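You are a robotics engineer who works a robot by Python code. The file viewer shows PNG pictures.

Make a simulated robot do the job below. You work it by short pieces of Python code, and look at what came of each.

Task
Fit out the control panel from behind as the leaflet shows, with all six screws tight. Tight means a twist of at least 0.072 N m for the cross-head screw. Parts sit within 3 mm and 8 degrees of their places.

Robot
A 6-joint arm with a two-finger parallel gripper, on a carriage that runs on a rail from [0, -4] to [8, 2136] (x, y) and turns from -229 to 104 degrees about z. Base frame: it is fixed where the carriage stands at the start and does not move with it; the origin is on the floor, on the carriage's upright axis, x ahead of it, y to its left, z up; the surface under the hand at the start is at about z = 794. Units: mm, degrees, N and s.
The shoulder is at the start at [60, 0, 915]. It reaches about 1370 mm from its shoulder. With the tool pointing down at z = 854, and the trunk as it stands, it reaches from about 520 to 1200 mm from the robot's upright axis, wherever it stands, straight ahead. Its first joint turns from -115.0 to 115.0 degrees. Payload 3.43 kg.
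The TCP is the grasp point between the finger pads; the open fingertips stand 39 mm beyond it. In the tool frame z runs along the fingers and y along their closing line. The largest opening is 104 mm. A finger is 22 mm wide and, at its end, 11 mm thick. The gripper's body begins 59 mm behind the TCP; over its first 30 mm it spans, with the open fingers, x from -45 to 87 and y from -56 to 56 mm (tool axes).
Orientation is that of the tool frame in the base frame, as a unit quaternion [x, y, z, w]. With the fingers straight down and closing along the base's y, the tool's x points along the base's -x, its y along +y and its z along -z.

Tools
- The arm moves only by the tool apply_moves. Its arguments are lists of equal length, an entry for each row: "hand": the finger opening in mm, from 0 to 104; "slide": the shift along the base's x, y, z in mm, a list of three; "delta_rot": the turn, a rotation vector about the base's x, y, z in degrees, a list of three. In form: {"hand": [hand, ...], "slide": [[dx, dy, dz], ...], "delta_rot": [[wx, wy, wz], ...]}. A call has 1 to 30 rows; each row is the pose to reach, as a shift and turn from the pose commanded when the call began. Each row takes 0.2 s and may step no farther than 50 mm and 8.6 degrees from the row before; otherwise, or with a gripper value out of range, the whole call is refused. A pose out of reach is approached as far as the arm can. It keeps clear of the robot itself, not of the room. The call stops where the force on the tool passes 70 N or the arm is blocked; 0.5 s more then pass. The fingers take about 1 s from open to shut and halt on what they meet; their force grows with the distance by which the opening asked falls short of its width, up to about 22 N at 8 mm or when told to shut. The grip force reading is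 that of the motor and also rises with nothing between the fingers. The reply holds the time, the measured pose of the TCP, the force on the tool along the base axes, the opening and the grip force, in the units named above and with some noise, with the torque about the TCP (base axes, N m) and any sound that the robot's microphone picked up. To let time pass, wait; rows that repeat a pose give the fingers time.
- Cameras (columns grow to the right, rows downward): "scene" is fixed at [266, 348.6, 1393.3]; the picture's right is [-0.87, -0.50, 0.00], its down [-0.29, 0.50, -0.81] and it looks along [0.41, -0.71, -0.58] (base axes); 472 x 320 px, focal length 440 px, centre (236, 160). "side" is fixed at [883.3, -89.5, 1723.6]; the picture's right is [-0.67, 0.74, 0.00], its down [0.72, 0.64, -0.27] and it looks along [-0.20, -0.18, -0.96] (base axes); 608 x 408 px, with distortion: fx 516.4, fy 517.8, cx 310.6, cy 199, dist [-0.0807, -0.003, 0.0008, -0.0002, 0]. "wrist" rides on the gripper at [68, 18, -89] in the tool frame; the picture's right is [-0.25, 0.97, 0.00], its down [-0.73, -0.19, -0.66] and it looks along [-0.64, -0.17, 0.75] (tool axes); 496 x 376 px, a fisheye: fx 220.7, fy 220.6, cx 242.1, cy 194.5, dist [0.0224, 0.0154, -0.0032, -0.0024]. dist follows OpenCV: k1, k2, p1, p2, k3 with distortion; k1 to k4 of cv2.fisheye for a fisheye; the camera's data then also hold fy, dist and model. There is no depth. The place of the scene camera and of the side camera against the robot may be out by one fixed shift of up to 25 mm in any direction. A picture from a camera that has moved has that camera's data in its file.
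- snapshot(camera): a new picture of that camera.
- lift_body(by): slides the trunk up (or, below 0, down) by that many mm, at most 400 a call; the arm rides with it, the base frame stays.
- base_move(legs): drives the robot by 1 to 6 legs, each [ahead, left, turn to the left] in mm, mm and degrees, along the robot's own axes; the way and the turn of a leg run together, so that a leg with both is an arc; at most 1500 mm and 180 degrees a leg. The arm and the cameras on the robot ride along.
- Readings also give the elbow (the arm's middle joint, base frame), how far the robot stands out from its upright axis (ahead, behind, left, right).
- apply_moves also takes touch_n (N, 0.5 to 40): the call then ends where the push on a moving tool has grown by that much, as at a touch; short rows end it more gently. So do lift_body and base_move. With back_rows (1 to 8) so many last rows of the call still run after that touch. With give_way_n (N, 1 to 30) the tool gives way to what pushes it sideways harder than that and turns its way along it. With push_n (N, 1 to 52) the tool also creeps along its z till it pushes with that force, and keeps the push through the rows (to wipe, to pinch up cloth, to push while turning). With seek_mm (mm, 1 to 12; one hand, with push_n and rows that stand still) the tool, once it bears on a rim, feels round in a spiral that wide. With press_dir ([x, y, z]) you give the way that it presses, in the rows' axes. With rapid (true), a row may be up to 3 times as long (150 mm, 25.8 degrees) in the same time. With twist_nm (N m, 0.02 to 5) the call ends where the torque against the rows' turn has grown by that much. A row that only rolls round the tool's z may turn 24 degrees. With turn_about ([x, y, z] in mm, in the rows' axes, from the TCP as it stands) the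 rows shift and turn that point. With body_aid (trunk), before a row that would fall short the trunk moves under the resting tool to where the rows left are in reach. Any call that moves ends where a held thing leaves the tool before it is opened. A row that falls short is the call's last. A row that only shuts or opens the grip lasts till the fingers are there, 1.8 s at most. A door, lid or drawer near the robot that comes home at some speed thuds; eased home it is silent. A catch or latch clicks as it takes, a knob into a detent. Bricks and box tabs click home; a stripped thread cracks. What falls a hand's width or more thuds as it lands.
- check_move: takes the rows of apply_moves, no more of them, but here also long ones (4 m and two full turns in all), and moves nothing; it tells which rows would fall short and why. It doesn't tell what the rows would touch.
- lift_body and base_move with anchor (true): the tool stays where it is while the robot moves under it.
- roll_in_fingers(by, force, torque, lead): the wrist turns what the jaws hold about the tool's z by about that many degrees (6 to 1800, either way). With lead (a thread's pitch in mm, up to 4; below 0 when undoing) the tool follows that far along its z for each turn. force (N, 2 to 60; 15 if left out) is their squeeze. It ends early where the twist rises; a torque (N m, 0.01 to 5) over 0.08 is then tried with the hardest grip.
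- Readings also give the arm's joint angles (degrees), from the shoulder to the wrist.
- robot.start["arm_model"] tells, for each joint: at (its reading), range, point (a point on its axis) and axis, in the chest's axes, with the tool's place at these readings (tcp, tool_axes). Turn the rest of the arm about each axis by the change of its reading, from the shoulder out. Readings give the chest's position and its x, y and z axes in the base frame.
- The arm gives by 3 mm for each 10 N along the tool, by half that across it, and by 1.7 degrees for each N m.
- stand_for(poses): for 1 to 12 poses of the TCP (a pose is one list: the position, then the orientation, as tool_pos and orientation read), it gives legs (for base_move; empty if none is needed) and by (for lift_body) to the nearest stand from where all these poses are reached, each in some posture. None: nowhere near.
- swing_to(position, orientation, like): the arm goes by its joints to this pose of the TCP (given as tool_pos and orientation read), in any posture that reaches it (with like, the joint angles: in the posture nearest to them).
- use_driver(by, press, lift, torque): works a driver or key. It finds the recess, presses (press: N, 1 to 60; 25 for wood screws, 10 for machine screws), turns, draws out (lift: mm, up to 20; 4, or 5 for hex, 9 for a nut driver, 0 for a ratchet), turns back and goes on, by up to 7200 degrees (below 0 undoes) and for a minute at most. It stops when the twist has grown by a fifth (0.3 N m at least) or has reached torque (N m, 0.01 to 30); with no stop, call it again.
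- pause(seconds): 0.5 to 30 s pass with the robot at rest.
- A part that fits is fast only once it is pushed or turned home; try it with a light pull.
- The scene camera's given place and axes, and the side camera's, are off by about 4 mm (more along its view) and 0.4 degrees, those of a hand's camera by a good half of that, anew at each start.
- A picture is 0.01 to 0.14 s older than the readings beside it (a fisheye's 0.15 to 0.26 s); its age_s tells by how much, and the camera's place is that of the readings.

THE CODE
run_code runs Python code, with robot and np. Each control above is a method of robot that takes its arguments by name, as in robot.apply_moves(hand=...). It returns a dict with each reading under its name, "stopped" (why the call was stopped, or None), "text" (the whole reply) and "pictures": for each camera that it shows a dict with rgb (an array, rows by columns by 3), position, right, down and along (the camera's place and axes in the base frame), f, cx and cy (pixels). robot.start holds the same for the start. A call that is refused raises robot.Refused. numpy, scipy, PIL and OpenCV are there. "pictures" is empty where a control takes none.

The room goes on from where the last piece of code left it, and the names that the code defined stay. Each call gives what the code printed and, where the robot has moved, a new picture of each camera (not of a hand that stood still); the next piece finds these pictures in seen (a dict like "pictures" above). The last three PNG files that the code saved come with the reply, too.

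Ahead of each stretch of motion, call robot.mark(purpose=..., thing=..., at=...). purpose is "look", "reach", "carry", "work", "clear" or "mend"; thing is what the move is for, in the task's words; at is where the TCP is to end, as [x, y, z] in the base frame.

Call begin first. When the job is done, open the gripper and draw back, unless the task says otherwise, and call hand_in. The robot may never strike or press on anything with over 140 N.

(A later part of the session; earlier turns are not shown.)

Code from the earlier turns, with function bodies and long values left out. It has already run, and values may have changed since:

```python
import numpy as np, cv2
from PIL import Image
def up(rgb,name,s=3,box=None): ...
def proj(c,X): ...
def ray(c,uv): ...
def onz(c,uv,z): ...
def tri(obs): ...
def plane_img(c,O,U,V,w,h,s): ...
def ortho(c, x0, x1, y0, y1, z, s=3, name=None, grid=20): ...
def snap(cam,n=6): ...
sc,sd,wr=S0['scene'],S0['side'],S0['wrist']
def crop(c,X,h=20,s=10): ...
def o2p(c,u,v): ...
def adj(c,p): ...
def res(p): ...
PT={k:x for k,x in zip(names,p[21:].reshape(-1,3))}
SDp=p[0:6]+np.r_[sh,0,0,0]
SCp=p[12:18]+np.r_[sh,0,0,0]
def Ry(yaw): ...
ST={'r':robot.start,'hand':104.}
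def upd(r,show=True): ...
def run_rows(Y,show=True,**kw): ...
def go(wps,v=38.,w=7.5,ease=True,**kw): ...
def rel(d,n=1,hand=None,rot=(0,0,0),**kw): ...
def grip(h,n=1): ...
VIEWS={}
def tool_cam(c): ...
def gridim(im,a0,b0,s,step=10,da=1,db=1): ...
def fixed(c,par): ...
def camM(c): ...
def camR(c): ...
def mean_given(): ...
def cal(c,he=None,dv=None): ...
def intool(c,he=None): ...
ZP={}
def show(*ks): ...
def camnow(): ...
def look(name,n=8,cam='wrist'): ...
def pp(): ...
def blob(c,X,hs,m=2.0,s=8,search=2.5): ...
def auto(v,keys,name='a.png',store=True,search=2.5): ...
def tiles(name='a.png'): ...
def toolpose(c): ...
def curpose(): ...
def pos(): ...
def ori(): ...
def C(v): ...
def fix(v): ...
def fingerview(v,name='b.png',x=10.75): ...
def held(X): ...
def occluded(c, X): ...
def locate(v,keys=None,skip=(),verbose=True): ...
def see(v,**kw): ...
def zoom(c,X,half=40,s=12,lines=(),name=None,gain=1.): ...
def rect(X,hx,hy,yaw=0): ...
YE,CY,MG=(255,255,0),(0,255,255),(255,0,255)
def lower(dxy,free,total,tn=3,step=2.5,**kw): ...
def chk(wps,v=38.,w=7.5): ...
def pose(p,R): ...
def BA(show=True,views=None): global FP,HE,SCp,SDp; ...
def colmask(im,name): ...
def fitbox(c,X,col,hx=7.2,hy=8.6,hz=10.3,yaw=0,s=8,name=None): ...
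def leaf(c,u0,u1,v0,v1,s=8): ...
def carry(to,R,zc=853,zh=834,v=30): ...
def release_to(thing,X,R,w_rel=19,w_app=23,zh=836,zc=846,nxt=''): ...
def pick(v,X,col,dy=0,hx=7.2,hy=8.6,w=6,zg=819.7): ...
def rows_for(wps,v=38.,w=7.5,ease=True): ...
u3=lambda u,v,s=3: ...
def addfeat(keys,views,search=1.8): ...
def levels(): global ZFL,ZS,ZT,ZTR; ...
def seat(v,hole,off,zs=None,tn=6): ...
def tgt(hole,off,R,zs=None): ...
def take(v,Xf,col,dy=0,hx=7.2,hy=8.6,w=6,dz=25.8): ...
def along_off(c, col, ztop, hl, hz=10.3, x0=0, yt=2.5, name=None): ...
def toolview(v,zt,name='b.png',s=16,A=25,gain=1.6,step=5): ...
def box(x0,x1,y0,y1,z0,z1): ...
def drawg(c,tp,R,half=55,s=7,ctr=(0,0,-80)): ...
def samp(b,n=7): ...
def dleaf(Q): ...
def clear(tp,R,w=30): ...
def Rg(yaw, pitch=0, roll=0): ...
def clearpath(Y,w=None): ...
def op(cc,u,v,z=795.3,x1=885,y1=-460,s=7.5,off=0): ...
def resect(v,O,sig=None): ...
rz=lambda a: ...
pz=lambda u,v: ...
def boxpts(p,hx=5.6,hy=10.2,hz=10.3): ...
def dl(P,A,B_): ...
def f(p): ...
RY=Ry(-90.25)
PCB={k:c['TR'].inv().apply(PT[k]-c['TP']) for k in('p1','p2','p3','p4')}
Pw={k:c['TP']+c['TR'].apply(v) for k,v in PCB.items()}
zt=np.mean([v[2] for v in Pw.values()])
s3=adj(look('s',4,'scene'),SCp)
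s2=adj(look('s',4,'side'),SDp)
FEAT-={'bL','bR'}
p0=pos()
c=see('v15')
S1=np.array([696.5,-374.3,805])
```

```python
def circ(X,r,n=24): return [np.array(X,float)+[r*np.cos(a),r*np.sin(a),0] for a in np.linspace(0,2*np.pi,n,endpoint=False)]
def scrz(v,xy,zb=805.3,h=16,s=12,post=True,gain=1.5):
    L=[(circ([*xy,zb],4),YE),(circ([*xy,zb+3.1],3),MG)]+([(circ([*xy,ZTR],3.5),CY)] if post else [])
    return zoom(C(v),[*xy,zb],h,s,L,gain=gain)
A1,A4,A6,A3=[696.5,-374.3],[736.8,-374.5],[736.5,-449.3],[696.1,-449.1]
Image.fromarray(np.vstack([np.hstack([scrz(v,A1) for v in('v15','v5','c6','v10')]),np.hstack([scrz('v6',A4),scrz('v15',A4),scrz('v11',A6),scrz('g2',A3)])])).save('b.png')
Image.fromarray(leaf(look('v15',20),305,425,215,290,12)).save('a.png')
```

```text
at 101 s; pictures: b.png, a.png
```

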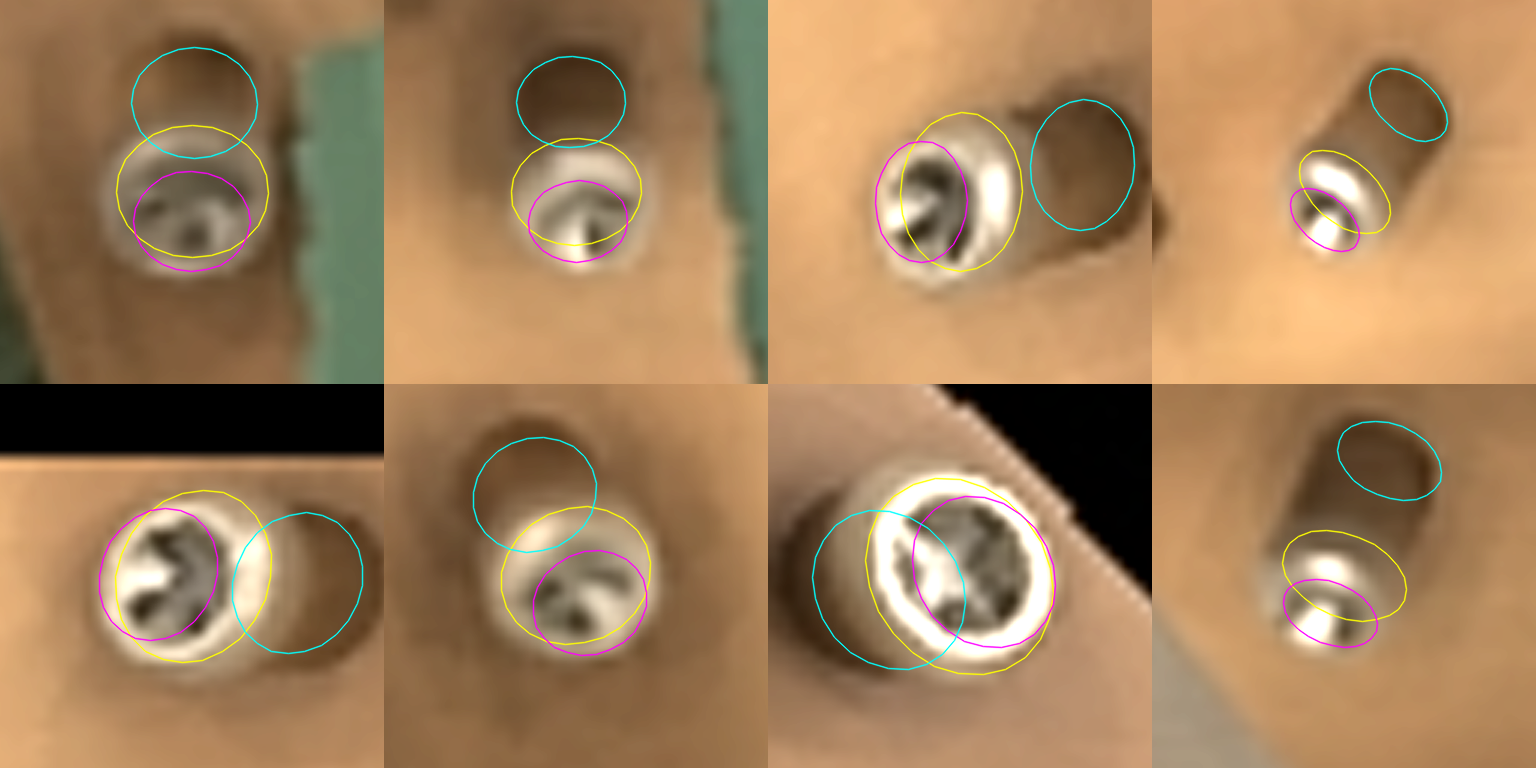

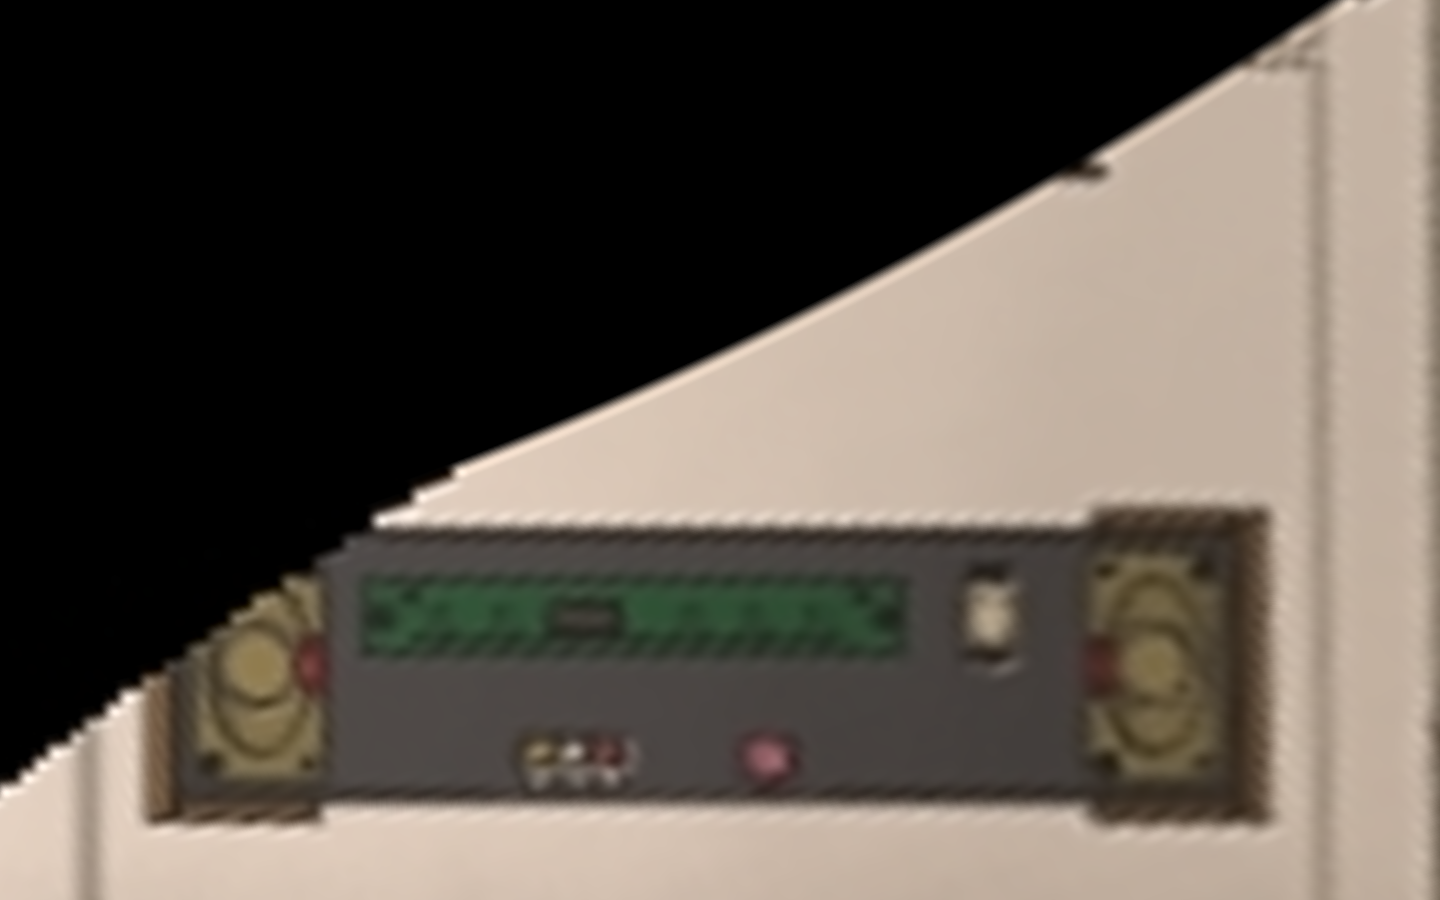

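```python
go([([696.25,-374.2,822.8],Ry(-90),15)],v=6,touch_n=4,ease=False)
grip(2)
c=see('s1g');SC1=np.array([696.25,-374.2,804.7])
offS=c['TR'].inv().apply(SC1-c['TP']);print(offS)
toolview('s1g',offS[2]-1.5,'a.png',s=30,A=14,gain=2)
```

```text
t 102.0 pos [695.6, -373.8, 821.2] ypr [-9.032e+01  8.000e-02 -2.400e-01] F [1.3, 0.0, -0.1] M [-0.03, -0.04, 0.04] w 15.3 gf 0.1 stop: None
    {"joints allow a turn about the tool's z of": [110.0, -230.0]}
t 102.8 pos [695.9, -374.0, 821.6] ypr [-9.032e+01  8.000e-02 -2.400e-01] F [-0.8, -0.3, -0.1] M [-0.01, 0.01, 0.01] w 9.2 gf 21.9 stop: None
    {'mean force': [-0.36, -0.44, 0.18], "joints allow a turn about the tool's z of": [110.0, -230.0]}
s1g n 7 rms 0.13 dv [-0.06 -0.35  0.44  0.05 -0.07  0.11] k7 sR2 t2 t3 t4 wA wB
pose [ 696.13 -374.75  822.18] [-9.017e+01 -4.000e-02 -1.900e-01]
[ 0.60572132  0.11097639 17.47487524]
at 103 s; pictures: scene, wrist, side, a.png
```

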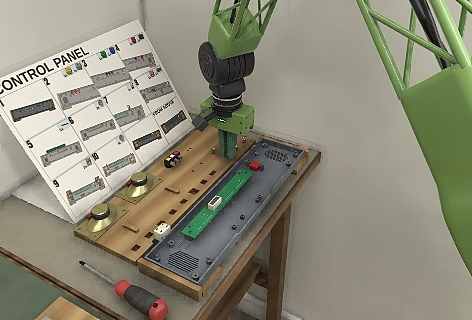

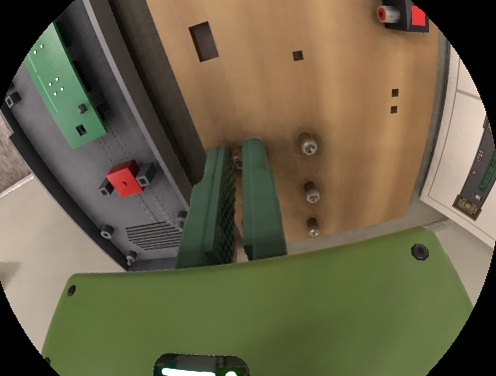

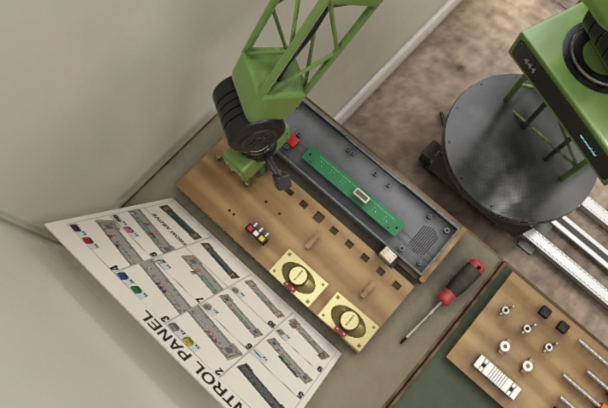

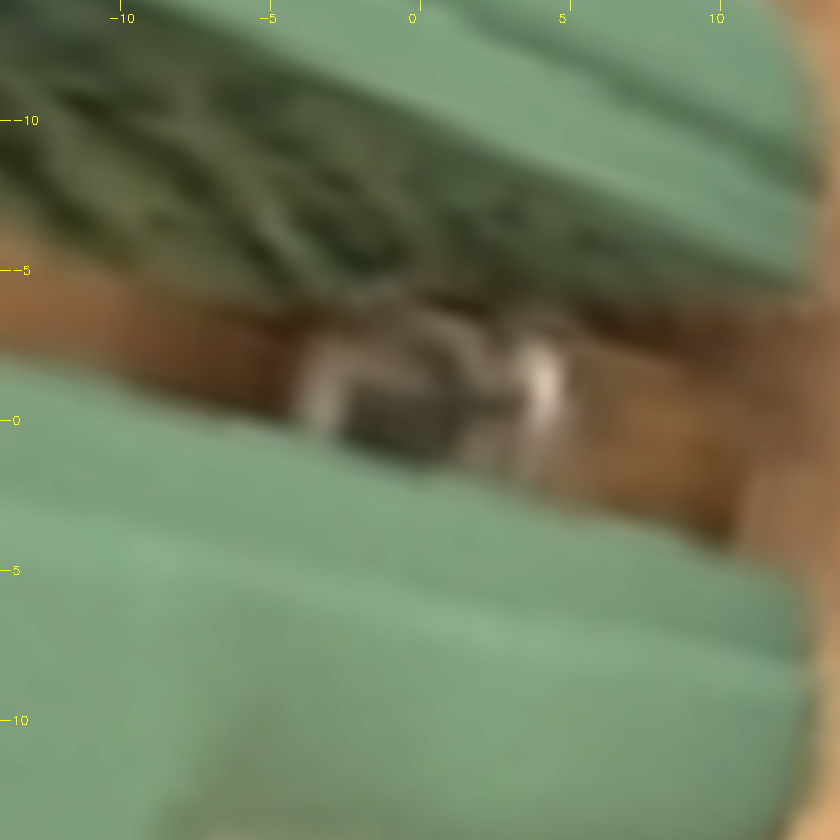

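```python
for k in('k0','k2','k5'): addfeat([k],['v14','v14g','c9','c9b','c7','c7b','c7c','c8','c8b']+(['v10','v10g','c6'] if k!='k5' else []));ZP[k]=(795.3,0.25)
BA(False);levels();FEAT|={'k0','k2','k5'};fix('s1g');show('k0','k2','k5','bL','bR')
offS=np.array([0.65,0,offS[2]])
robot.mark(purpose='carry',thing='screw',at=[621.7,-322.4,840])
RS=Ry(-125);T_=np.r_[PT['bR'][:2],832]-RS.apply(offS);print(T_)
p0=pos()
go([(p0+[0,0,15],None,None),(p0+[-8,6,32],Ry(-94),None),(T_+[10,-7,9],Ry(-122),None),(T_,RS,None)],v=24)
c=see('s1c');up(c['rgb'],'a.png',3)
Hh=c['TP']+c['TR'].apply(offS);print(Hh)
zoom(c,Hh-[0,0,6],28,16,[(circ(Hh,4.75),YE),(circ(Hh-[0,0,10],2.5),CY),(circ(PT['bR'],2.2),MG)],name='b.png',gain=1.8);
```

```text
v14 k0 [ 0.1 -0.5]; v14g k0 [ 0.3 -0.4]; v10 k0 [ 0.2 -0.3]; 
v14g k2 [0.1 0.1]; v10 k2 [0. 0.]; v10g k2 [0.1 0. ]; 
c9 k5 [-0.2  0.5]; c9b k5 [-0.3  0.4]; 
cam in tool [ 65.63  19.32 -89.14] rot [ 0.15 -0.21  0.12] FP [ 0.9  70.36 24.96 10.72]
pose [ 696.08 -374.59  822.25] [-9.026e+01  1.000e-02 -2.200e-01]
k0 [697.8 -48.9 795.2]; k2 [ 697.5 -122.7  795.2]; k5 [ 697.  -233.7  795.3]; bL [ 622.5 -114.5  813.1]; bR [ 621.6 -322.3  813.4]; 
[ 621.27066262 -322.84255207  849.47487524]
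t 105.1 pos [621.5, -321.2, 849.6] ypr [-1.2472e+02  2.0000e-01 -1.1000e-01] F [0.1, 0.1, -0.3] M [0.01, 0.01, 0.02] w 9.2 gf 22.0 stop: None
    {"joints allow a turn about the tool's z of": [70.0, -270.0]}
s1c n 7 rms 0.16 dv [-0.57  0.49  0.25 -0.04 -0.02 -0.06] jA jB k7 rA rB t2 wB
pose [ 621.42 -321.92  849.9 ] [-124.76    0.13   -0.14]
[ 621.74891916 -321.42506372  832.42752973]
at 105 s; pictures: scene, wrist, side, a.png, b.png
```

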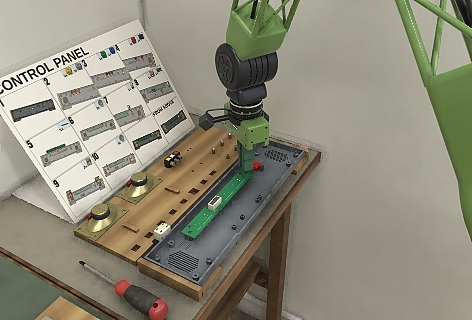

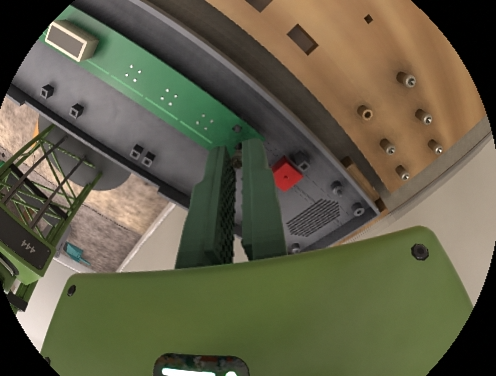

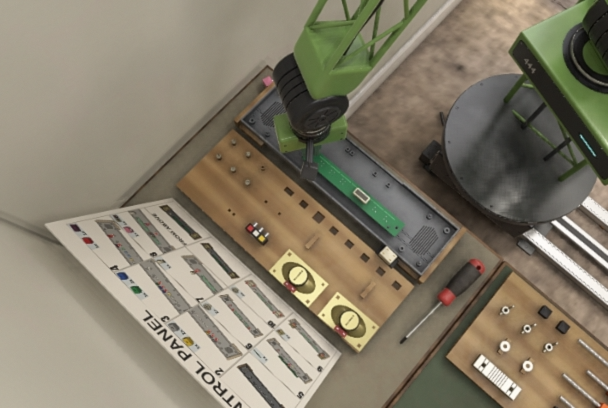

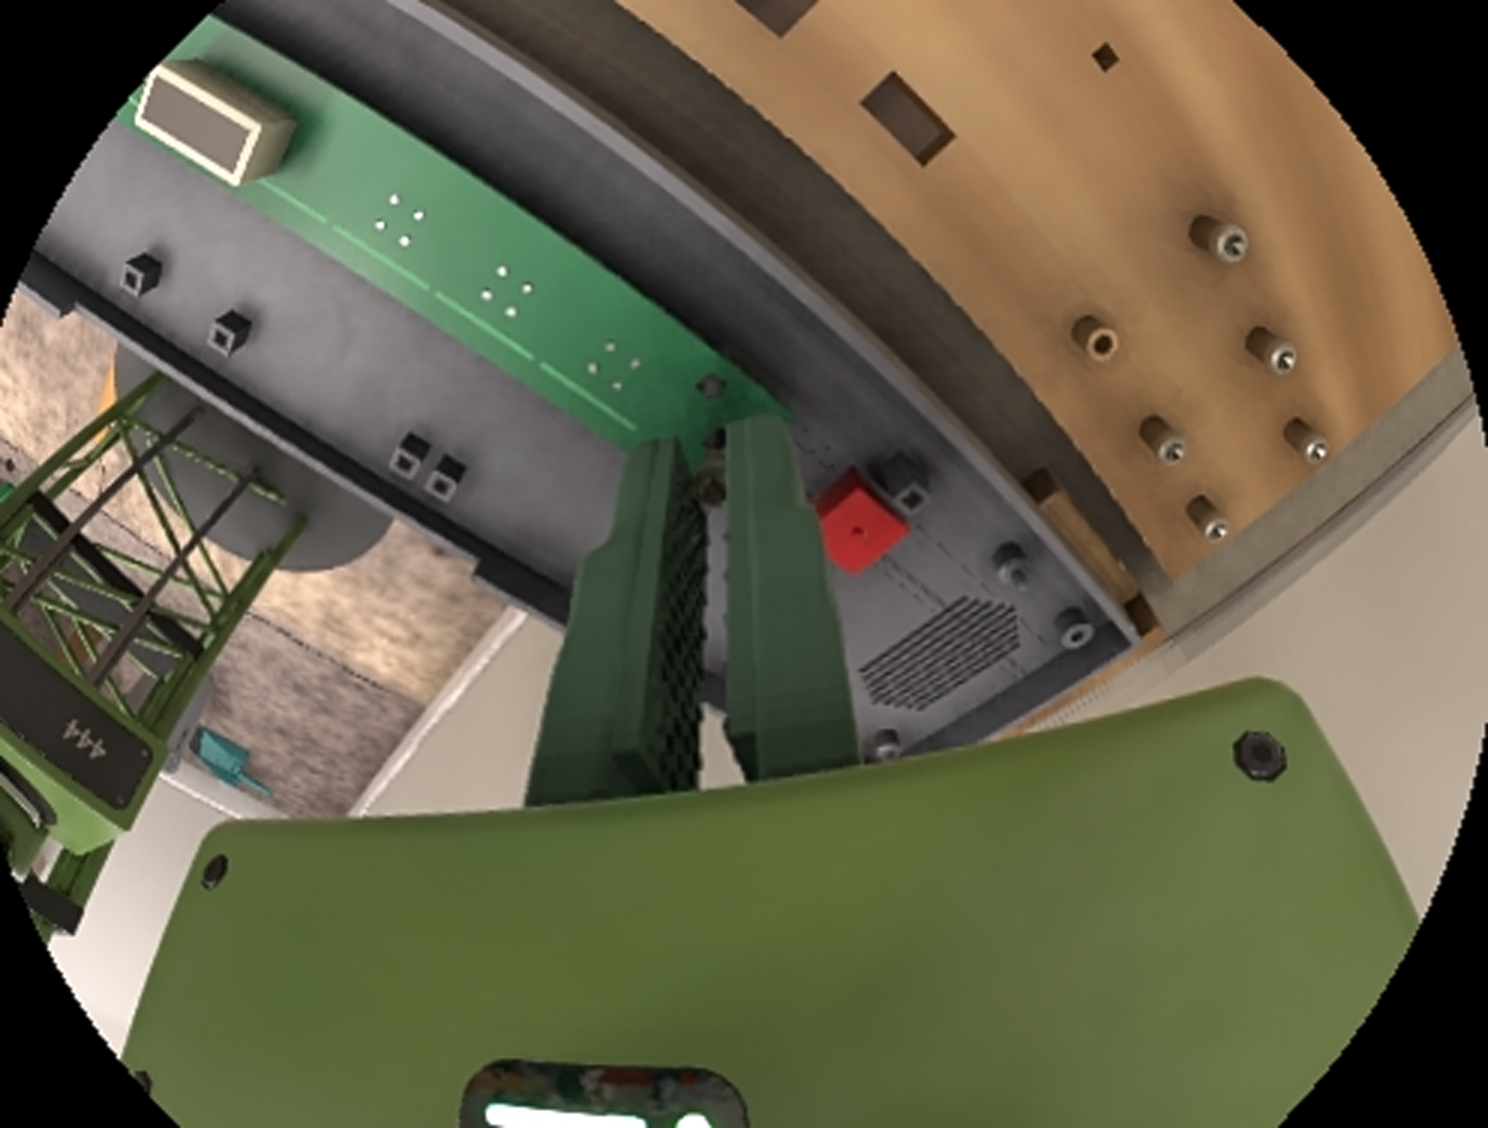

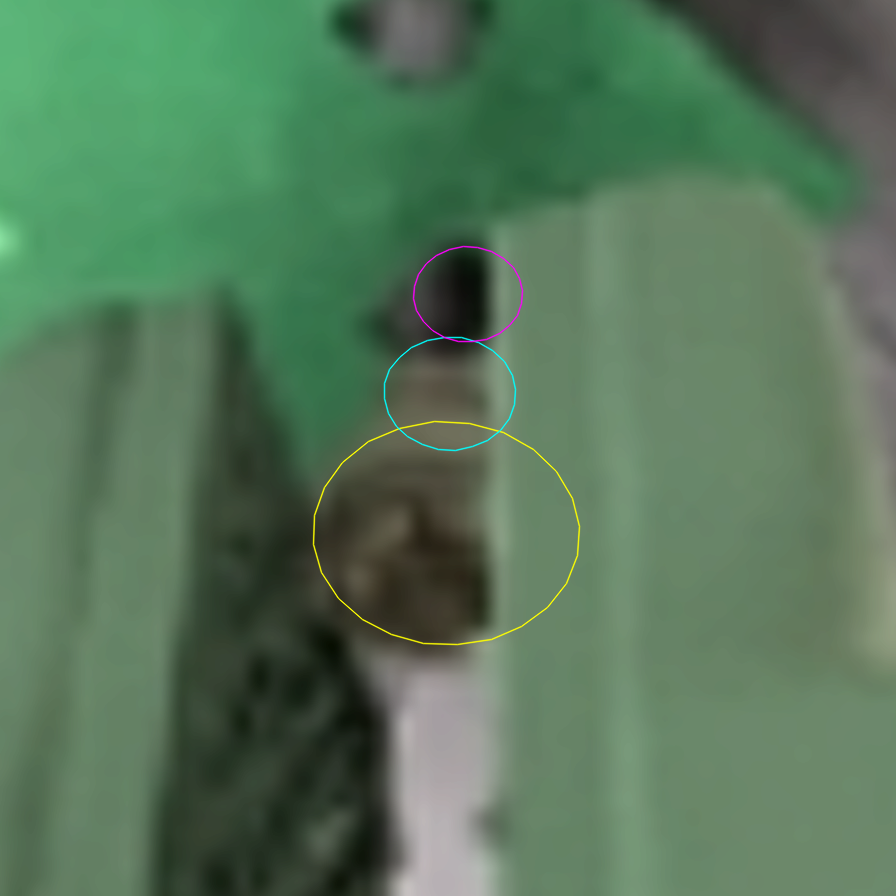

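```python
lower([-0.15,-0.85],5,14,tn=3,step=1.5)
c=see('s1d');Hh=c['TP']+c['TR'].apply(offS);print(Hh)
zoom(c,Hh-[0,0,6],28,16,[(circ(Hh,4.75),YE),(circ(Hh-[0,0,8.5],2.5),CY),(circ(PT['bR'],2.2),MG)],name='b.png',gain=1.8);
```

```text
t 107.2 pos [620.3, -323.1, 836.0] ypr [-1.2472e+02  2.0000e-01 -1.1000e-01] F [0.4, -0.2, 0.8] M [-0.02, 0.02, 0.04] w 9.2 gf 21.6 stop: stopped in row 7: the force on the tool changed by as much as was asked; the commanded pose now lies on the row's line, as far along as the tool got
    {"joints allow a turn about the tool's z of": [70.0, -270.0], 'stopped in row 7': "the force on the tool changed by as much as was asked; the commanded pose now lies on the row's line, as far along as the tool got"}
s1d n 7 rms 0.13 dv [ 0.04  0.26  0.29 -0.04 -0.05  0.01] jA jB k7 rA rB t2 wB
pose [ 621.02 -323.58  836.19] [-124.69    0.14   -0.15]
[ 621.34283805 -323.09030374  818.71330042]
at 107 s; pictures: scene, wrist, side, b.png
```

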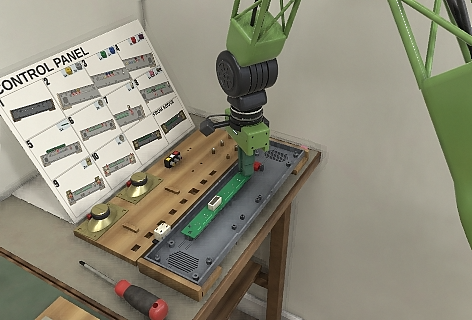

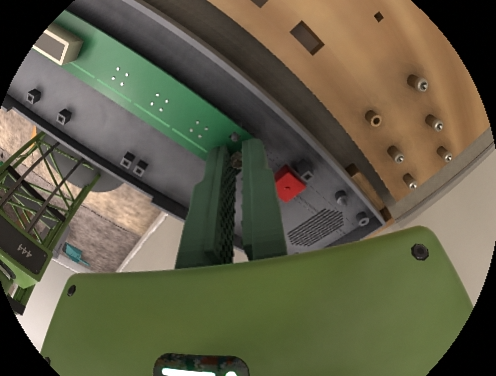

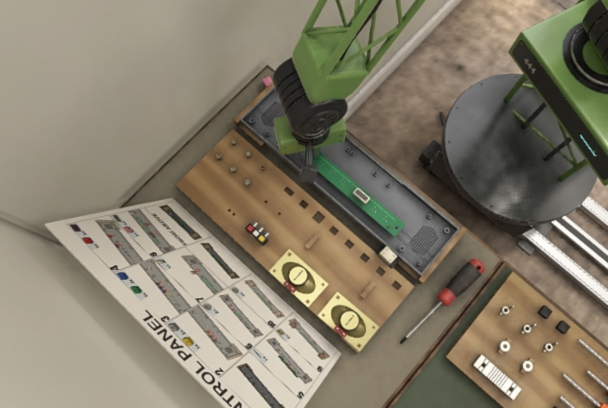

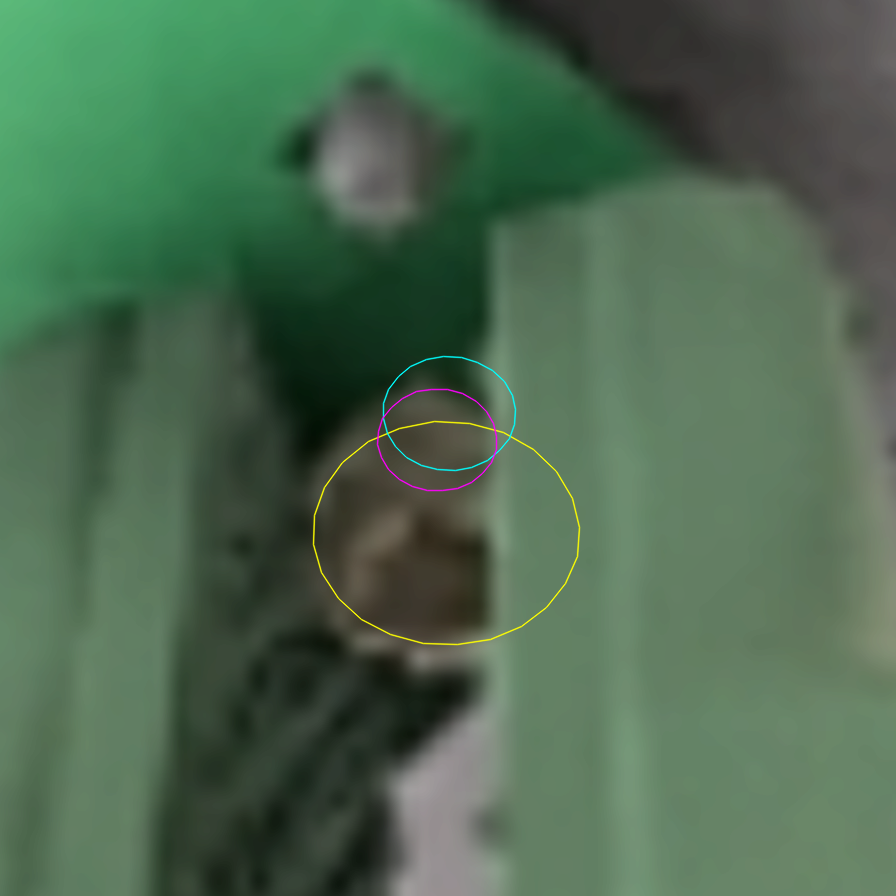

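```python
def let_go(thing,w,rise=1.0):
    p0=pos();robot.mark(purpose='clear',thing=thing,at=list(p0+[0,0,20]));run_rows([[0,0,0,0,0,0,w],[0,0,rise,0,0,0,w]])
let_go('screw',14)
A4=np.array([736.6,-374.4]);robot.mark(purpose='reach',thing='screw',at=[*A4,823.4])
p0=pos()
go([(p0+[0,0,14],None,14),(p0+[20,-9,18],Ry(-118),15),([724,-369,846],Ry(-92),15),([*A4,836],Ry(-90),15)],v=30)
c=see('s2');Image.fromarray(np.hstack([scrz('s2',A4,804.7,20,14),zoom(c,PT['bR']+[0,0,6],20,14,[(circ(PT['bR']+[0,0,5.3],4.75),YE)],gain=1.5)])).save('a.png')
```

```text
t 108.3 pos [621.3, -323.2, 837.8] ypr [-1.2472e+02  2.0000e-01 -1.1000e-01] F [-0.6, 0.5, 0.0] M [0.01, -0.04, -0.01] w 14.2 gf 0.1 stop: None
    {"joints allow a turn about the tool's z of": [70.0, -270.0]}
t 110.6 pos [736.8, -373.9, 835.6] ypr [-9.016e+01  8.000e-02  8.000e-02] F [0.3, 0.5, 0.4] M [-0.01, -0.04, 0.03] w 14.2 gf 0.1 stop: None
    {"joints allow a turn about the tool's z of": [110.0, -230.0]}
s2 n 8 rms 0.08 dv [-0.32  0.71 -0.02  0.04  0.02  0.06] k7 sR2 t1 t2 t3 t4 wA wB
pose [ 737.04 -374.78  835.48] [-9.016e+01  8.000e-02  7.000e-02]
at 111 s; pictures: scene, wrist, side, a.png
```

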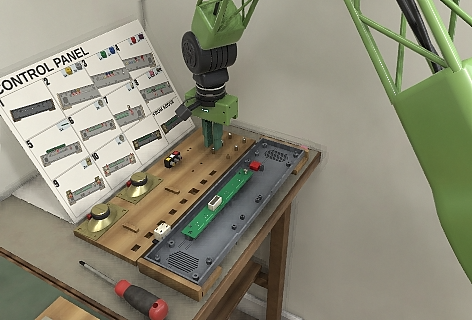

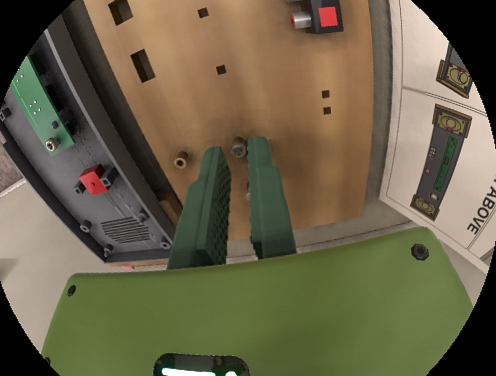

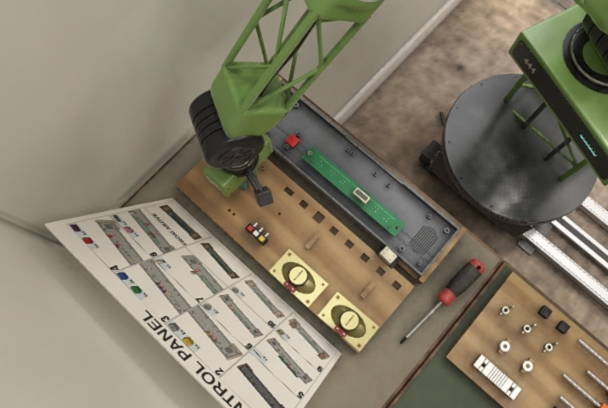

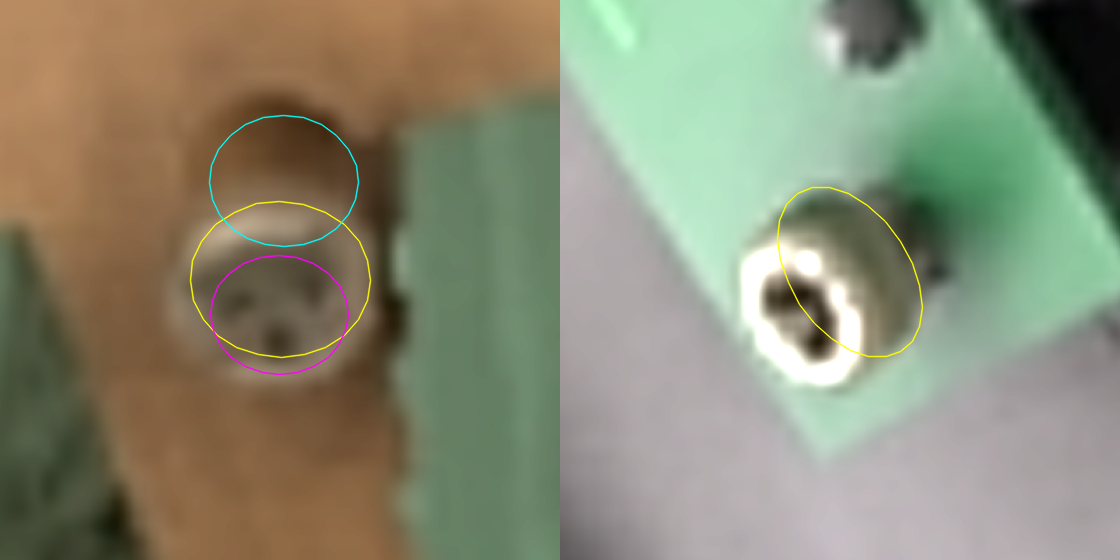

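```python
def screw_take(v,A):
    go([([*A,823.3],None,None)],v=6,touch_n=4,ease=False);grip(2)
    c=see(v+'g');o=c['TR'].inv().apply(np.r_[A,804.7]-c['TP']);print('off',np.round(o,2));o[1]=0
    toolview(v+'g',o[2]-1.5,'a.png',s=24,A=14,gain=2);return o
def screw_set(v,hole,o,ztop=None):
    c=see(v,skip=[hole]);Hh=c['TP']+c['TR'].apply(o);tp_=c['TP']+c['TR'].apply(o+[0,0,8.4]);d=(PT[hole]-tp_)[:2];drop=Hh[2]-(PT[hole][2]+5.3)
    print('corr',np.round(d,2),'drop',round(drop,1))
    im1=zoom(c,Hh-[0,0,6],24,14,[(circ(Hh,4.75),YE),(circ(tp_,2.5),CY),(circ(PT[hole],2.2),MG)],gain=1.8)
    if abs(d).max()>3: return
    lower(d,max(drop-8,1),drop+1.5,tn=3,step=1.6)
    c=see(v+'d',skip=[hole]);Hh=c['TP']+c['TR'].apply(o);print('head',np.round(Hh-PT[hole],2))
    im2=zoom(c,Hh-[0,0,6],24,14,[(circ(Hh,4.75),YE),(circ(PT[hole],2.2),MG)],gain=1.8);Image.fromarray(np.hstack([im1,im2])).save('b.png')
A4=np.array([736.35,-374.3]);o=screw_take('s2',A4)
if 8<ST['r']['grip_width']<10.5:
    RS=Ry(-58);T_=np.r_[PT['bL'][:2],829.5]-RS.apply(o);robot.mark(purpose='carry',thing='screw',at=list(T_-[0,0,11]))
    p0=pos()
    go([(p0+[0,0,15],None,None),(p0+[-10,25,36],Ry(-88),None),([665,-190,866],Ry(-68),None),(T_+[6,-12,12],Ry(-59),None),(T_,RS,None)],v=36)
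    screw_set('s2c','bL',o)
```

```text
t 111.7 pos [737.5, -373.6, 823.0] ypr [-9.016e+01  8.000e-02  8.000e-02] F [-0.5, -0.1, 0.0] M [0.0, 0.01, 0.02] w 14.2 gf 0.0 stop: None
    {"joints allow a turn about the tool's z of": [110.0, -230.0]}
t 112.3 pos [737.5, -373.6, 823.1] ypr [-9.016e+01  8.000e-02  8.000e-02] F [0.8, 0.5, -0.1] M [0.02, 0.01, -0.02] w 9.4 gf 21.4 stop: None
    {'mean force': [0.01, 0.36, 0.12], "joints allow a turn about the tool's z of": [110.0, -230.0]}
s2g n 7 rms 0.11 dv [-0.45 -0.25 -0.28  0.01 -0.03 -0.01] k7 t1 t2 t3 t4 wA wB
pose [ 736.85 -374.35  822.61] [-9.016e+01  6.000e-02  0.000e+00]
off [ 0.05 -0.48 17.91]
t 115.2 pos [622.2, -112.6, 847.2] ypr [-5.815e+01 -1.600e-01  4.000e-02] F [0.3, 0.2, 0.8] M [0.0, 0.0, 0.01] w 9.4 gf 22.1 stop: None
    {"joints allow a turn about the tool's z of": [120.0, -220.0]}
s2c n 5 rms 0.23 dv [ 0.61 -1.84  0.66 -0.05  0.04  0.08] k0 k2 rA rB sL1
pose [ 622.85 -114.98  847.49] [-5.801e+01 -1.700e-01 -3.000e-02]
corr [-0.44  0.41] drop 11.1
t 116.7 pos [620.7, -113.2, 841.1] ypr [-5.815e+01 -1.600e-01  4.000e-02] F [-1.1, -0.2, -0.2] M [0.04, 0.02, 0.0] w 9.4 gf 21.6 stop: stopped in row 5: the force on the tool changed by as much as was asked; the commanded pose now lies on the row's line, as far along as the tool got
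    {"joints allow a turn about the tool's z of": [120.0, -220.0], 'stopped in row 5': "the force on the tool changed by as much as was asked; the commanded pose now lies on the row's line, as far along as the tool got"}
s2cd n 6 rms 0.30 dv [0.75 0.16 0.2  0.05 0.07 0.08] k0 k2 rA rB sL1 sL2
pose [ 621.83 -113.41  841.71] [-58.01  -0.12   0.08]
head [-0.61  1.19 10.66]
at 117 s; pictures: scene, wrist, side, a.png, b.png
```

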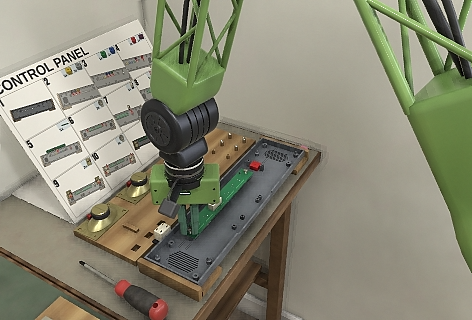

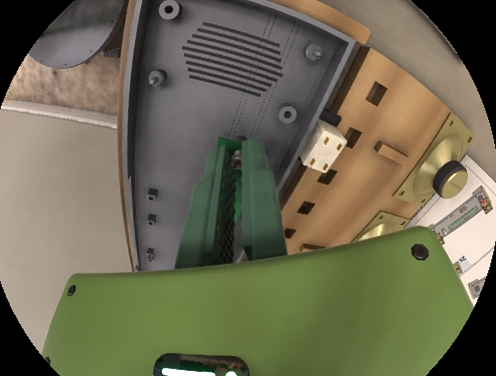

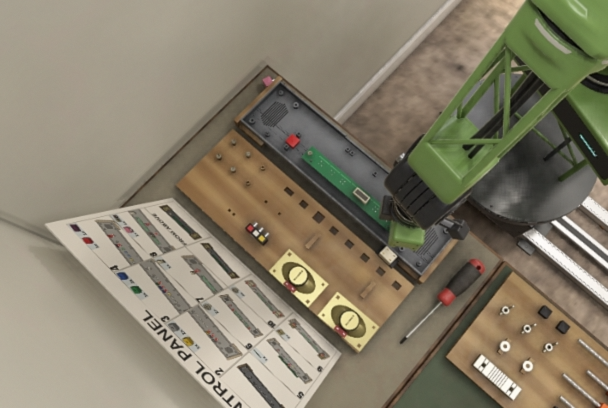

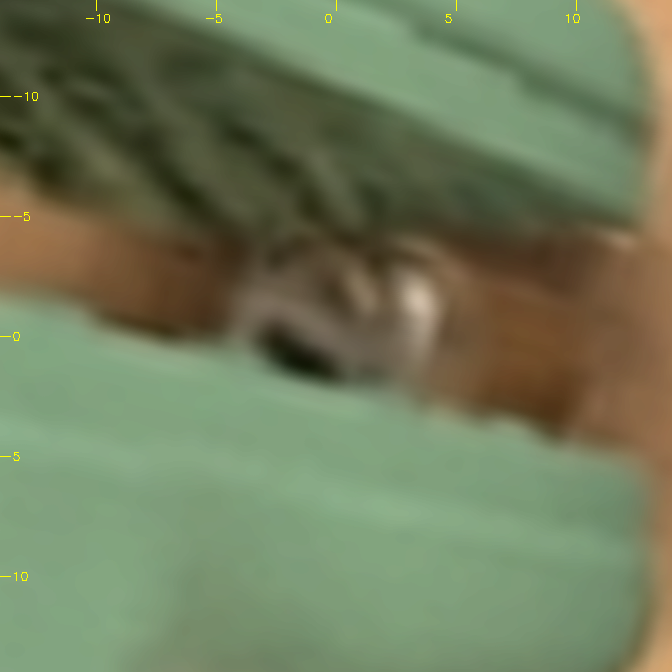

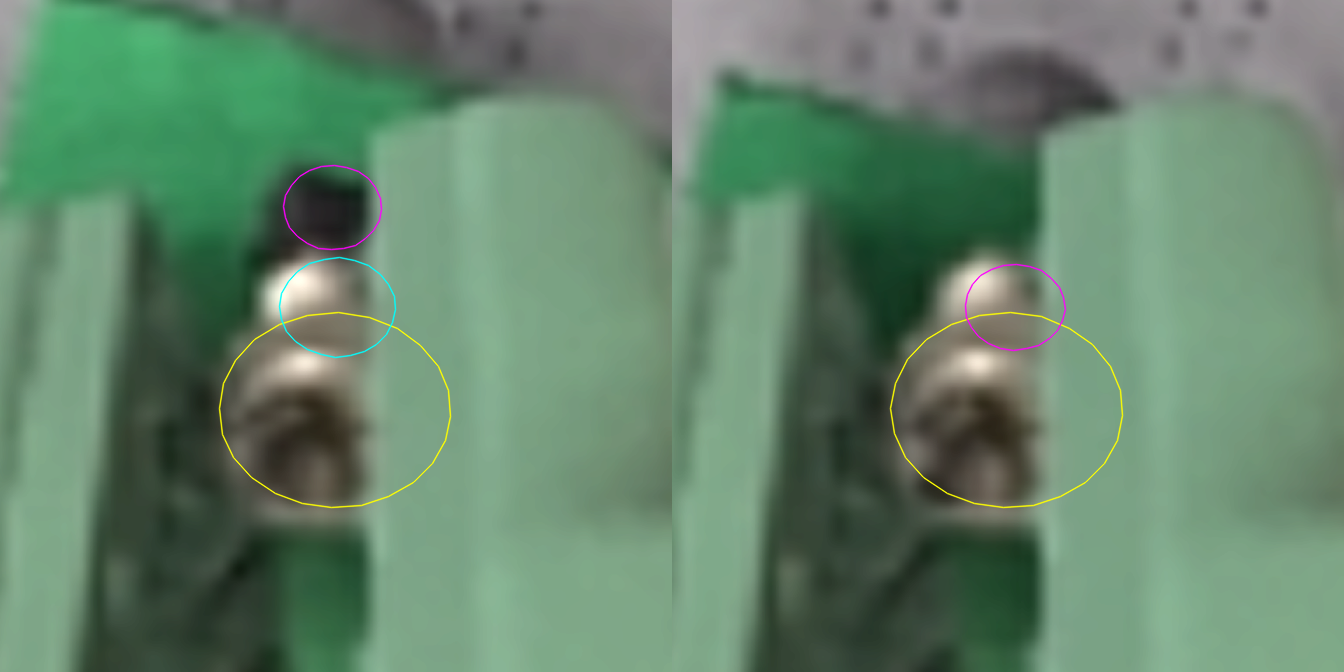

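```python
h=ST['hand']
run_rows([[1.1,-0.8,0.6,0,0,0,h],[1.1,-0.8,0.2,0,0,0,h]]+[[1.1,-0.8,-z,0,0,0,h] for z in(1.3,2.8,4.3,5.8,7)],touch_n=3)
c=see('s2e');Hh=c['TP']+c['TR'].apply(o);print('head',np.round(Hh-PT['bL'],2))
zoom(c,Hh-[0,0,6],24,14,[(circ(Hh,4.75),YE),(circ(PT['bL'],2.2),MG)],gain=1.8,name='a.png');
```

```text
t 118.7 pos [621.9, -114.4, 836.1] ypr [-5.815e+01 -1.600e-01  4.000e-02] F [-0.8, -0.3, -0.7] M [0.04, -0.02, -0.04] w 9.4 gf 22.2 stop: stopped in row 7: the force on the tool changed by as much as was asked; the commanded pose now lies on the row's line, as far along as the tool got
    {"joints allow a turn about the tool's z of": [120.0, -220.0], 'stopped in row 7': "the force on the tool changed by as much as was asked; the commanded pose now lies on the row's line, as far along as the tool got"}
s2e n 4 rms 0.14 dv [ 0.78 -0.22 -0.14 -0.02 -0.02  0.06] k0 rA rB sL1
pose [ 623.07 -114.98  836.64] [-5.803e+01 -2.000e-01 -2.000e-02]
head [ 0.65 -0.41  5.59]
at 119 s; pictures: scene, wrist, side, a.png
```

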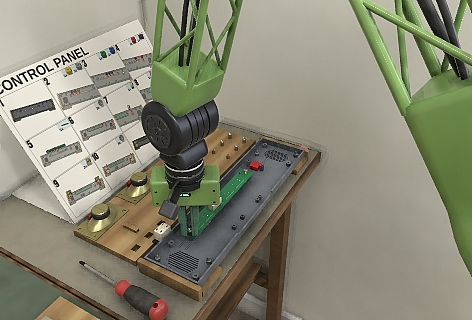

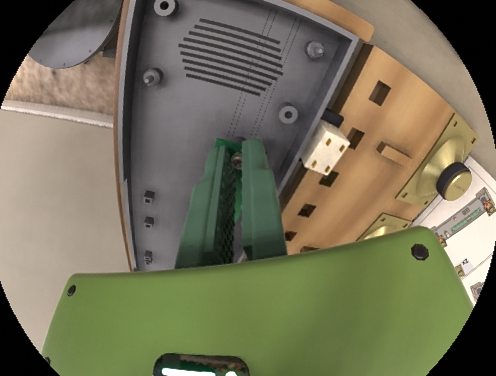

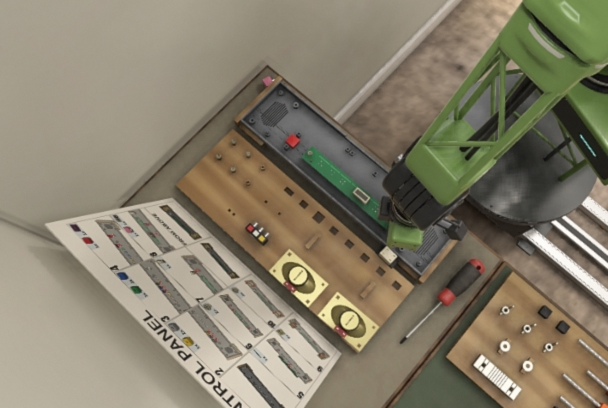

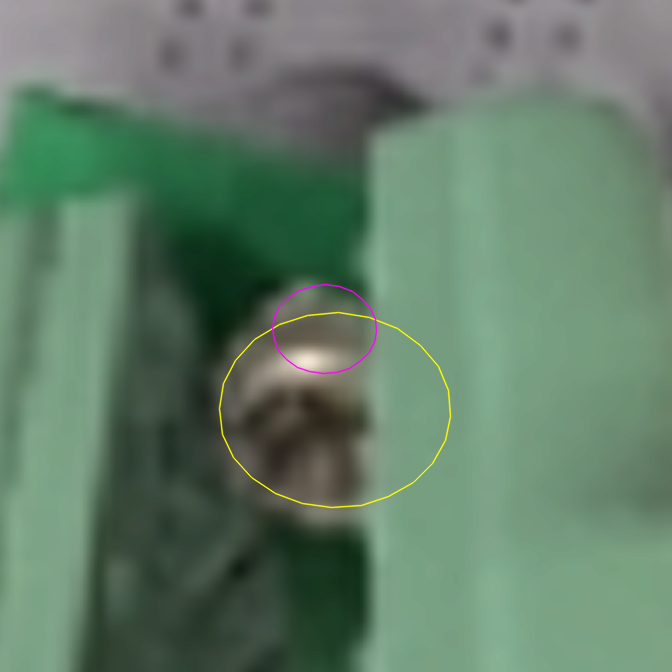

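```python
SD,SC=adj(sd,SDp),adj(sc,SCp)
show('tip')
Image.fromarray(np.hstack([ortho(cc,520,800,-10,90,798,3.8,None,20) for cc in(SD,C('v0'),C('v1'),C('v8'))])).save('a.png')
def sideview(cc,s=5):
    return gridim(plane_img(cc,[540,38,830],[0.9975,-0.071,0],[0,0,-1],250,70,s),540,830,s,10,1,-1)
Image.fromarray(np.vstack([sideview(cc) for cc in(SC,C('v8'),C('v0'))])).save('b.png')
up(VIEWS['v8']['rgb'],'c.png',5,(200,150,480,270))
```

```text
tip [770.5  20.2 787.5];
at 119 s; pictures: a.png, b.png, c.png
```

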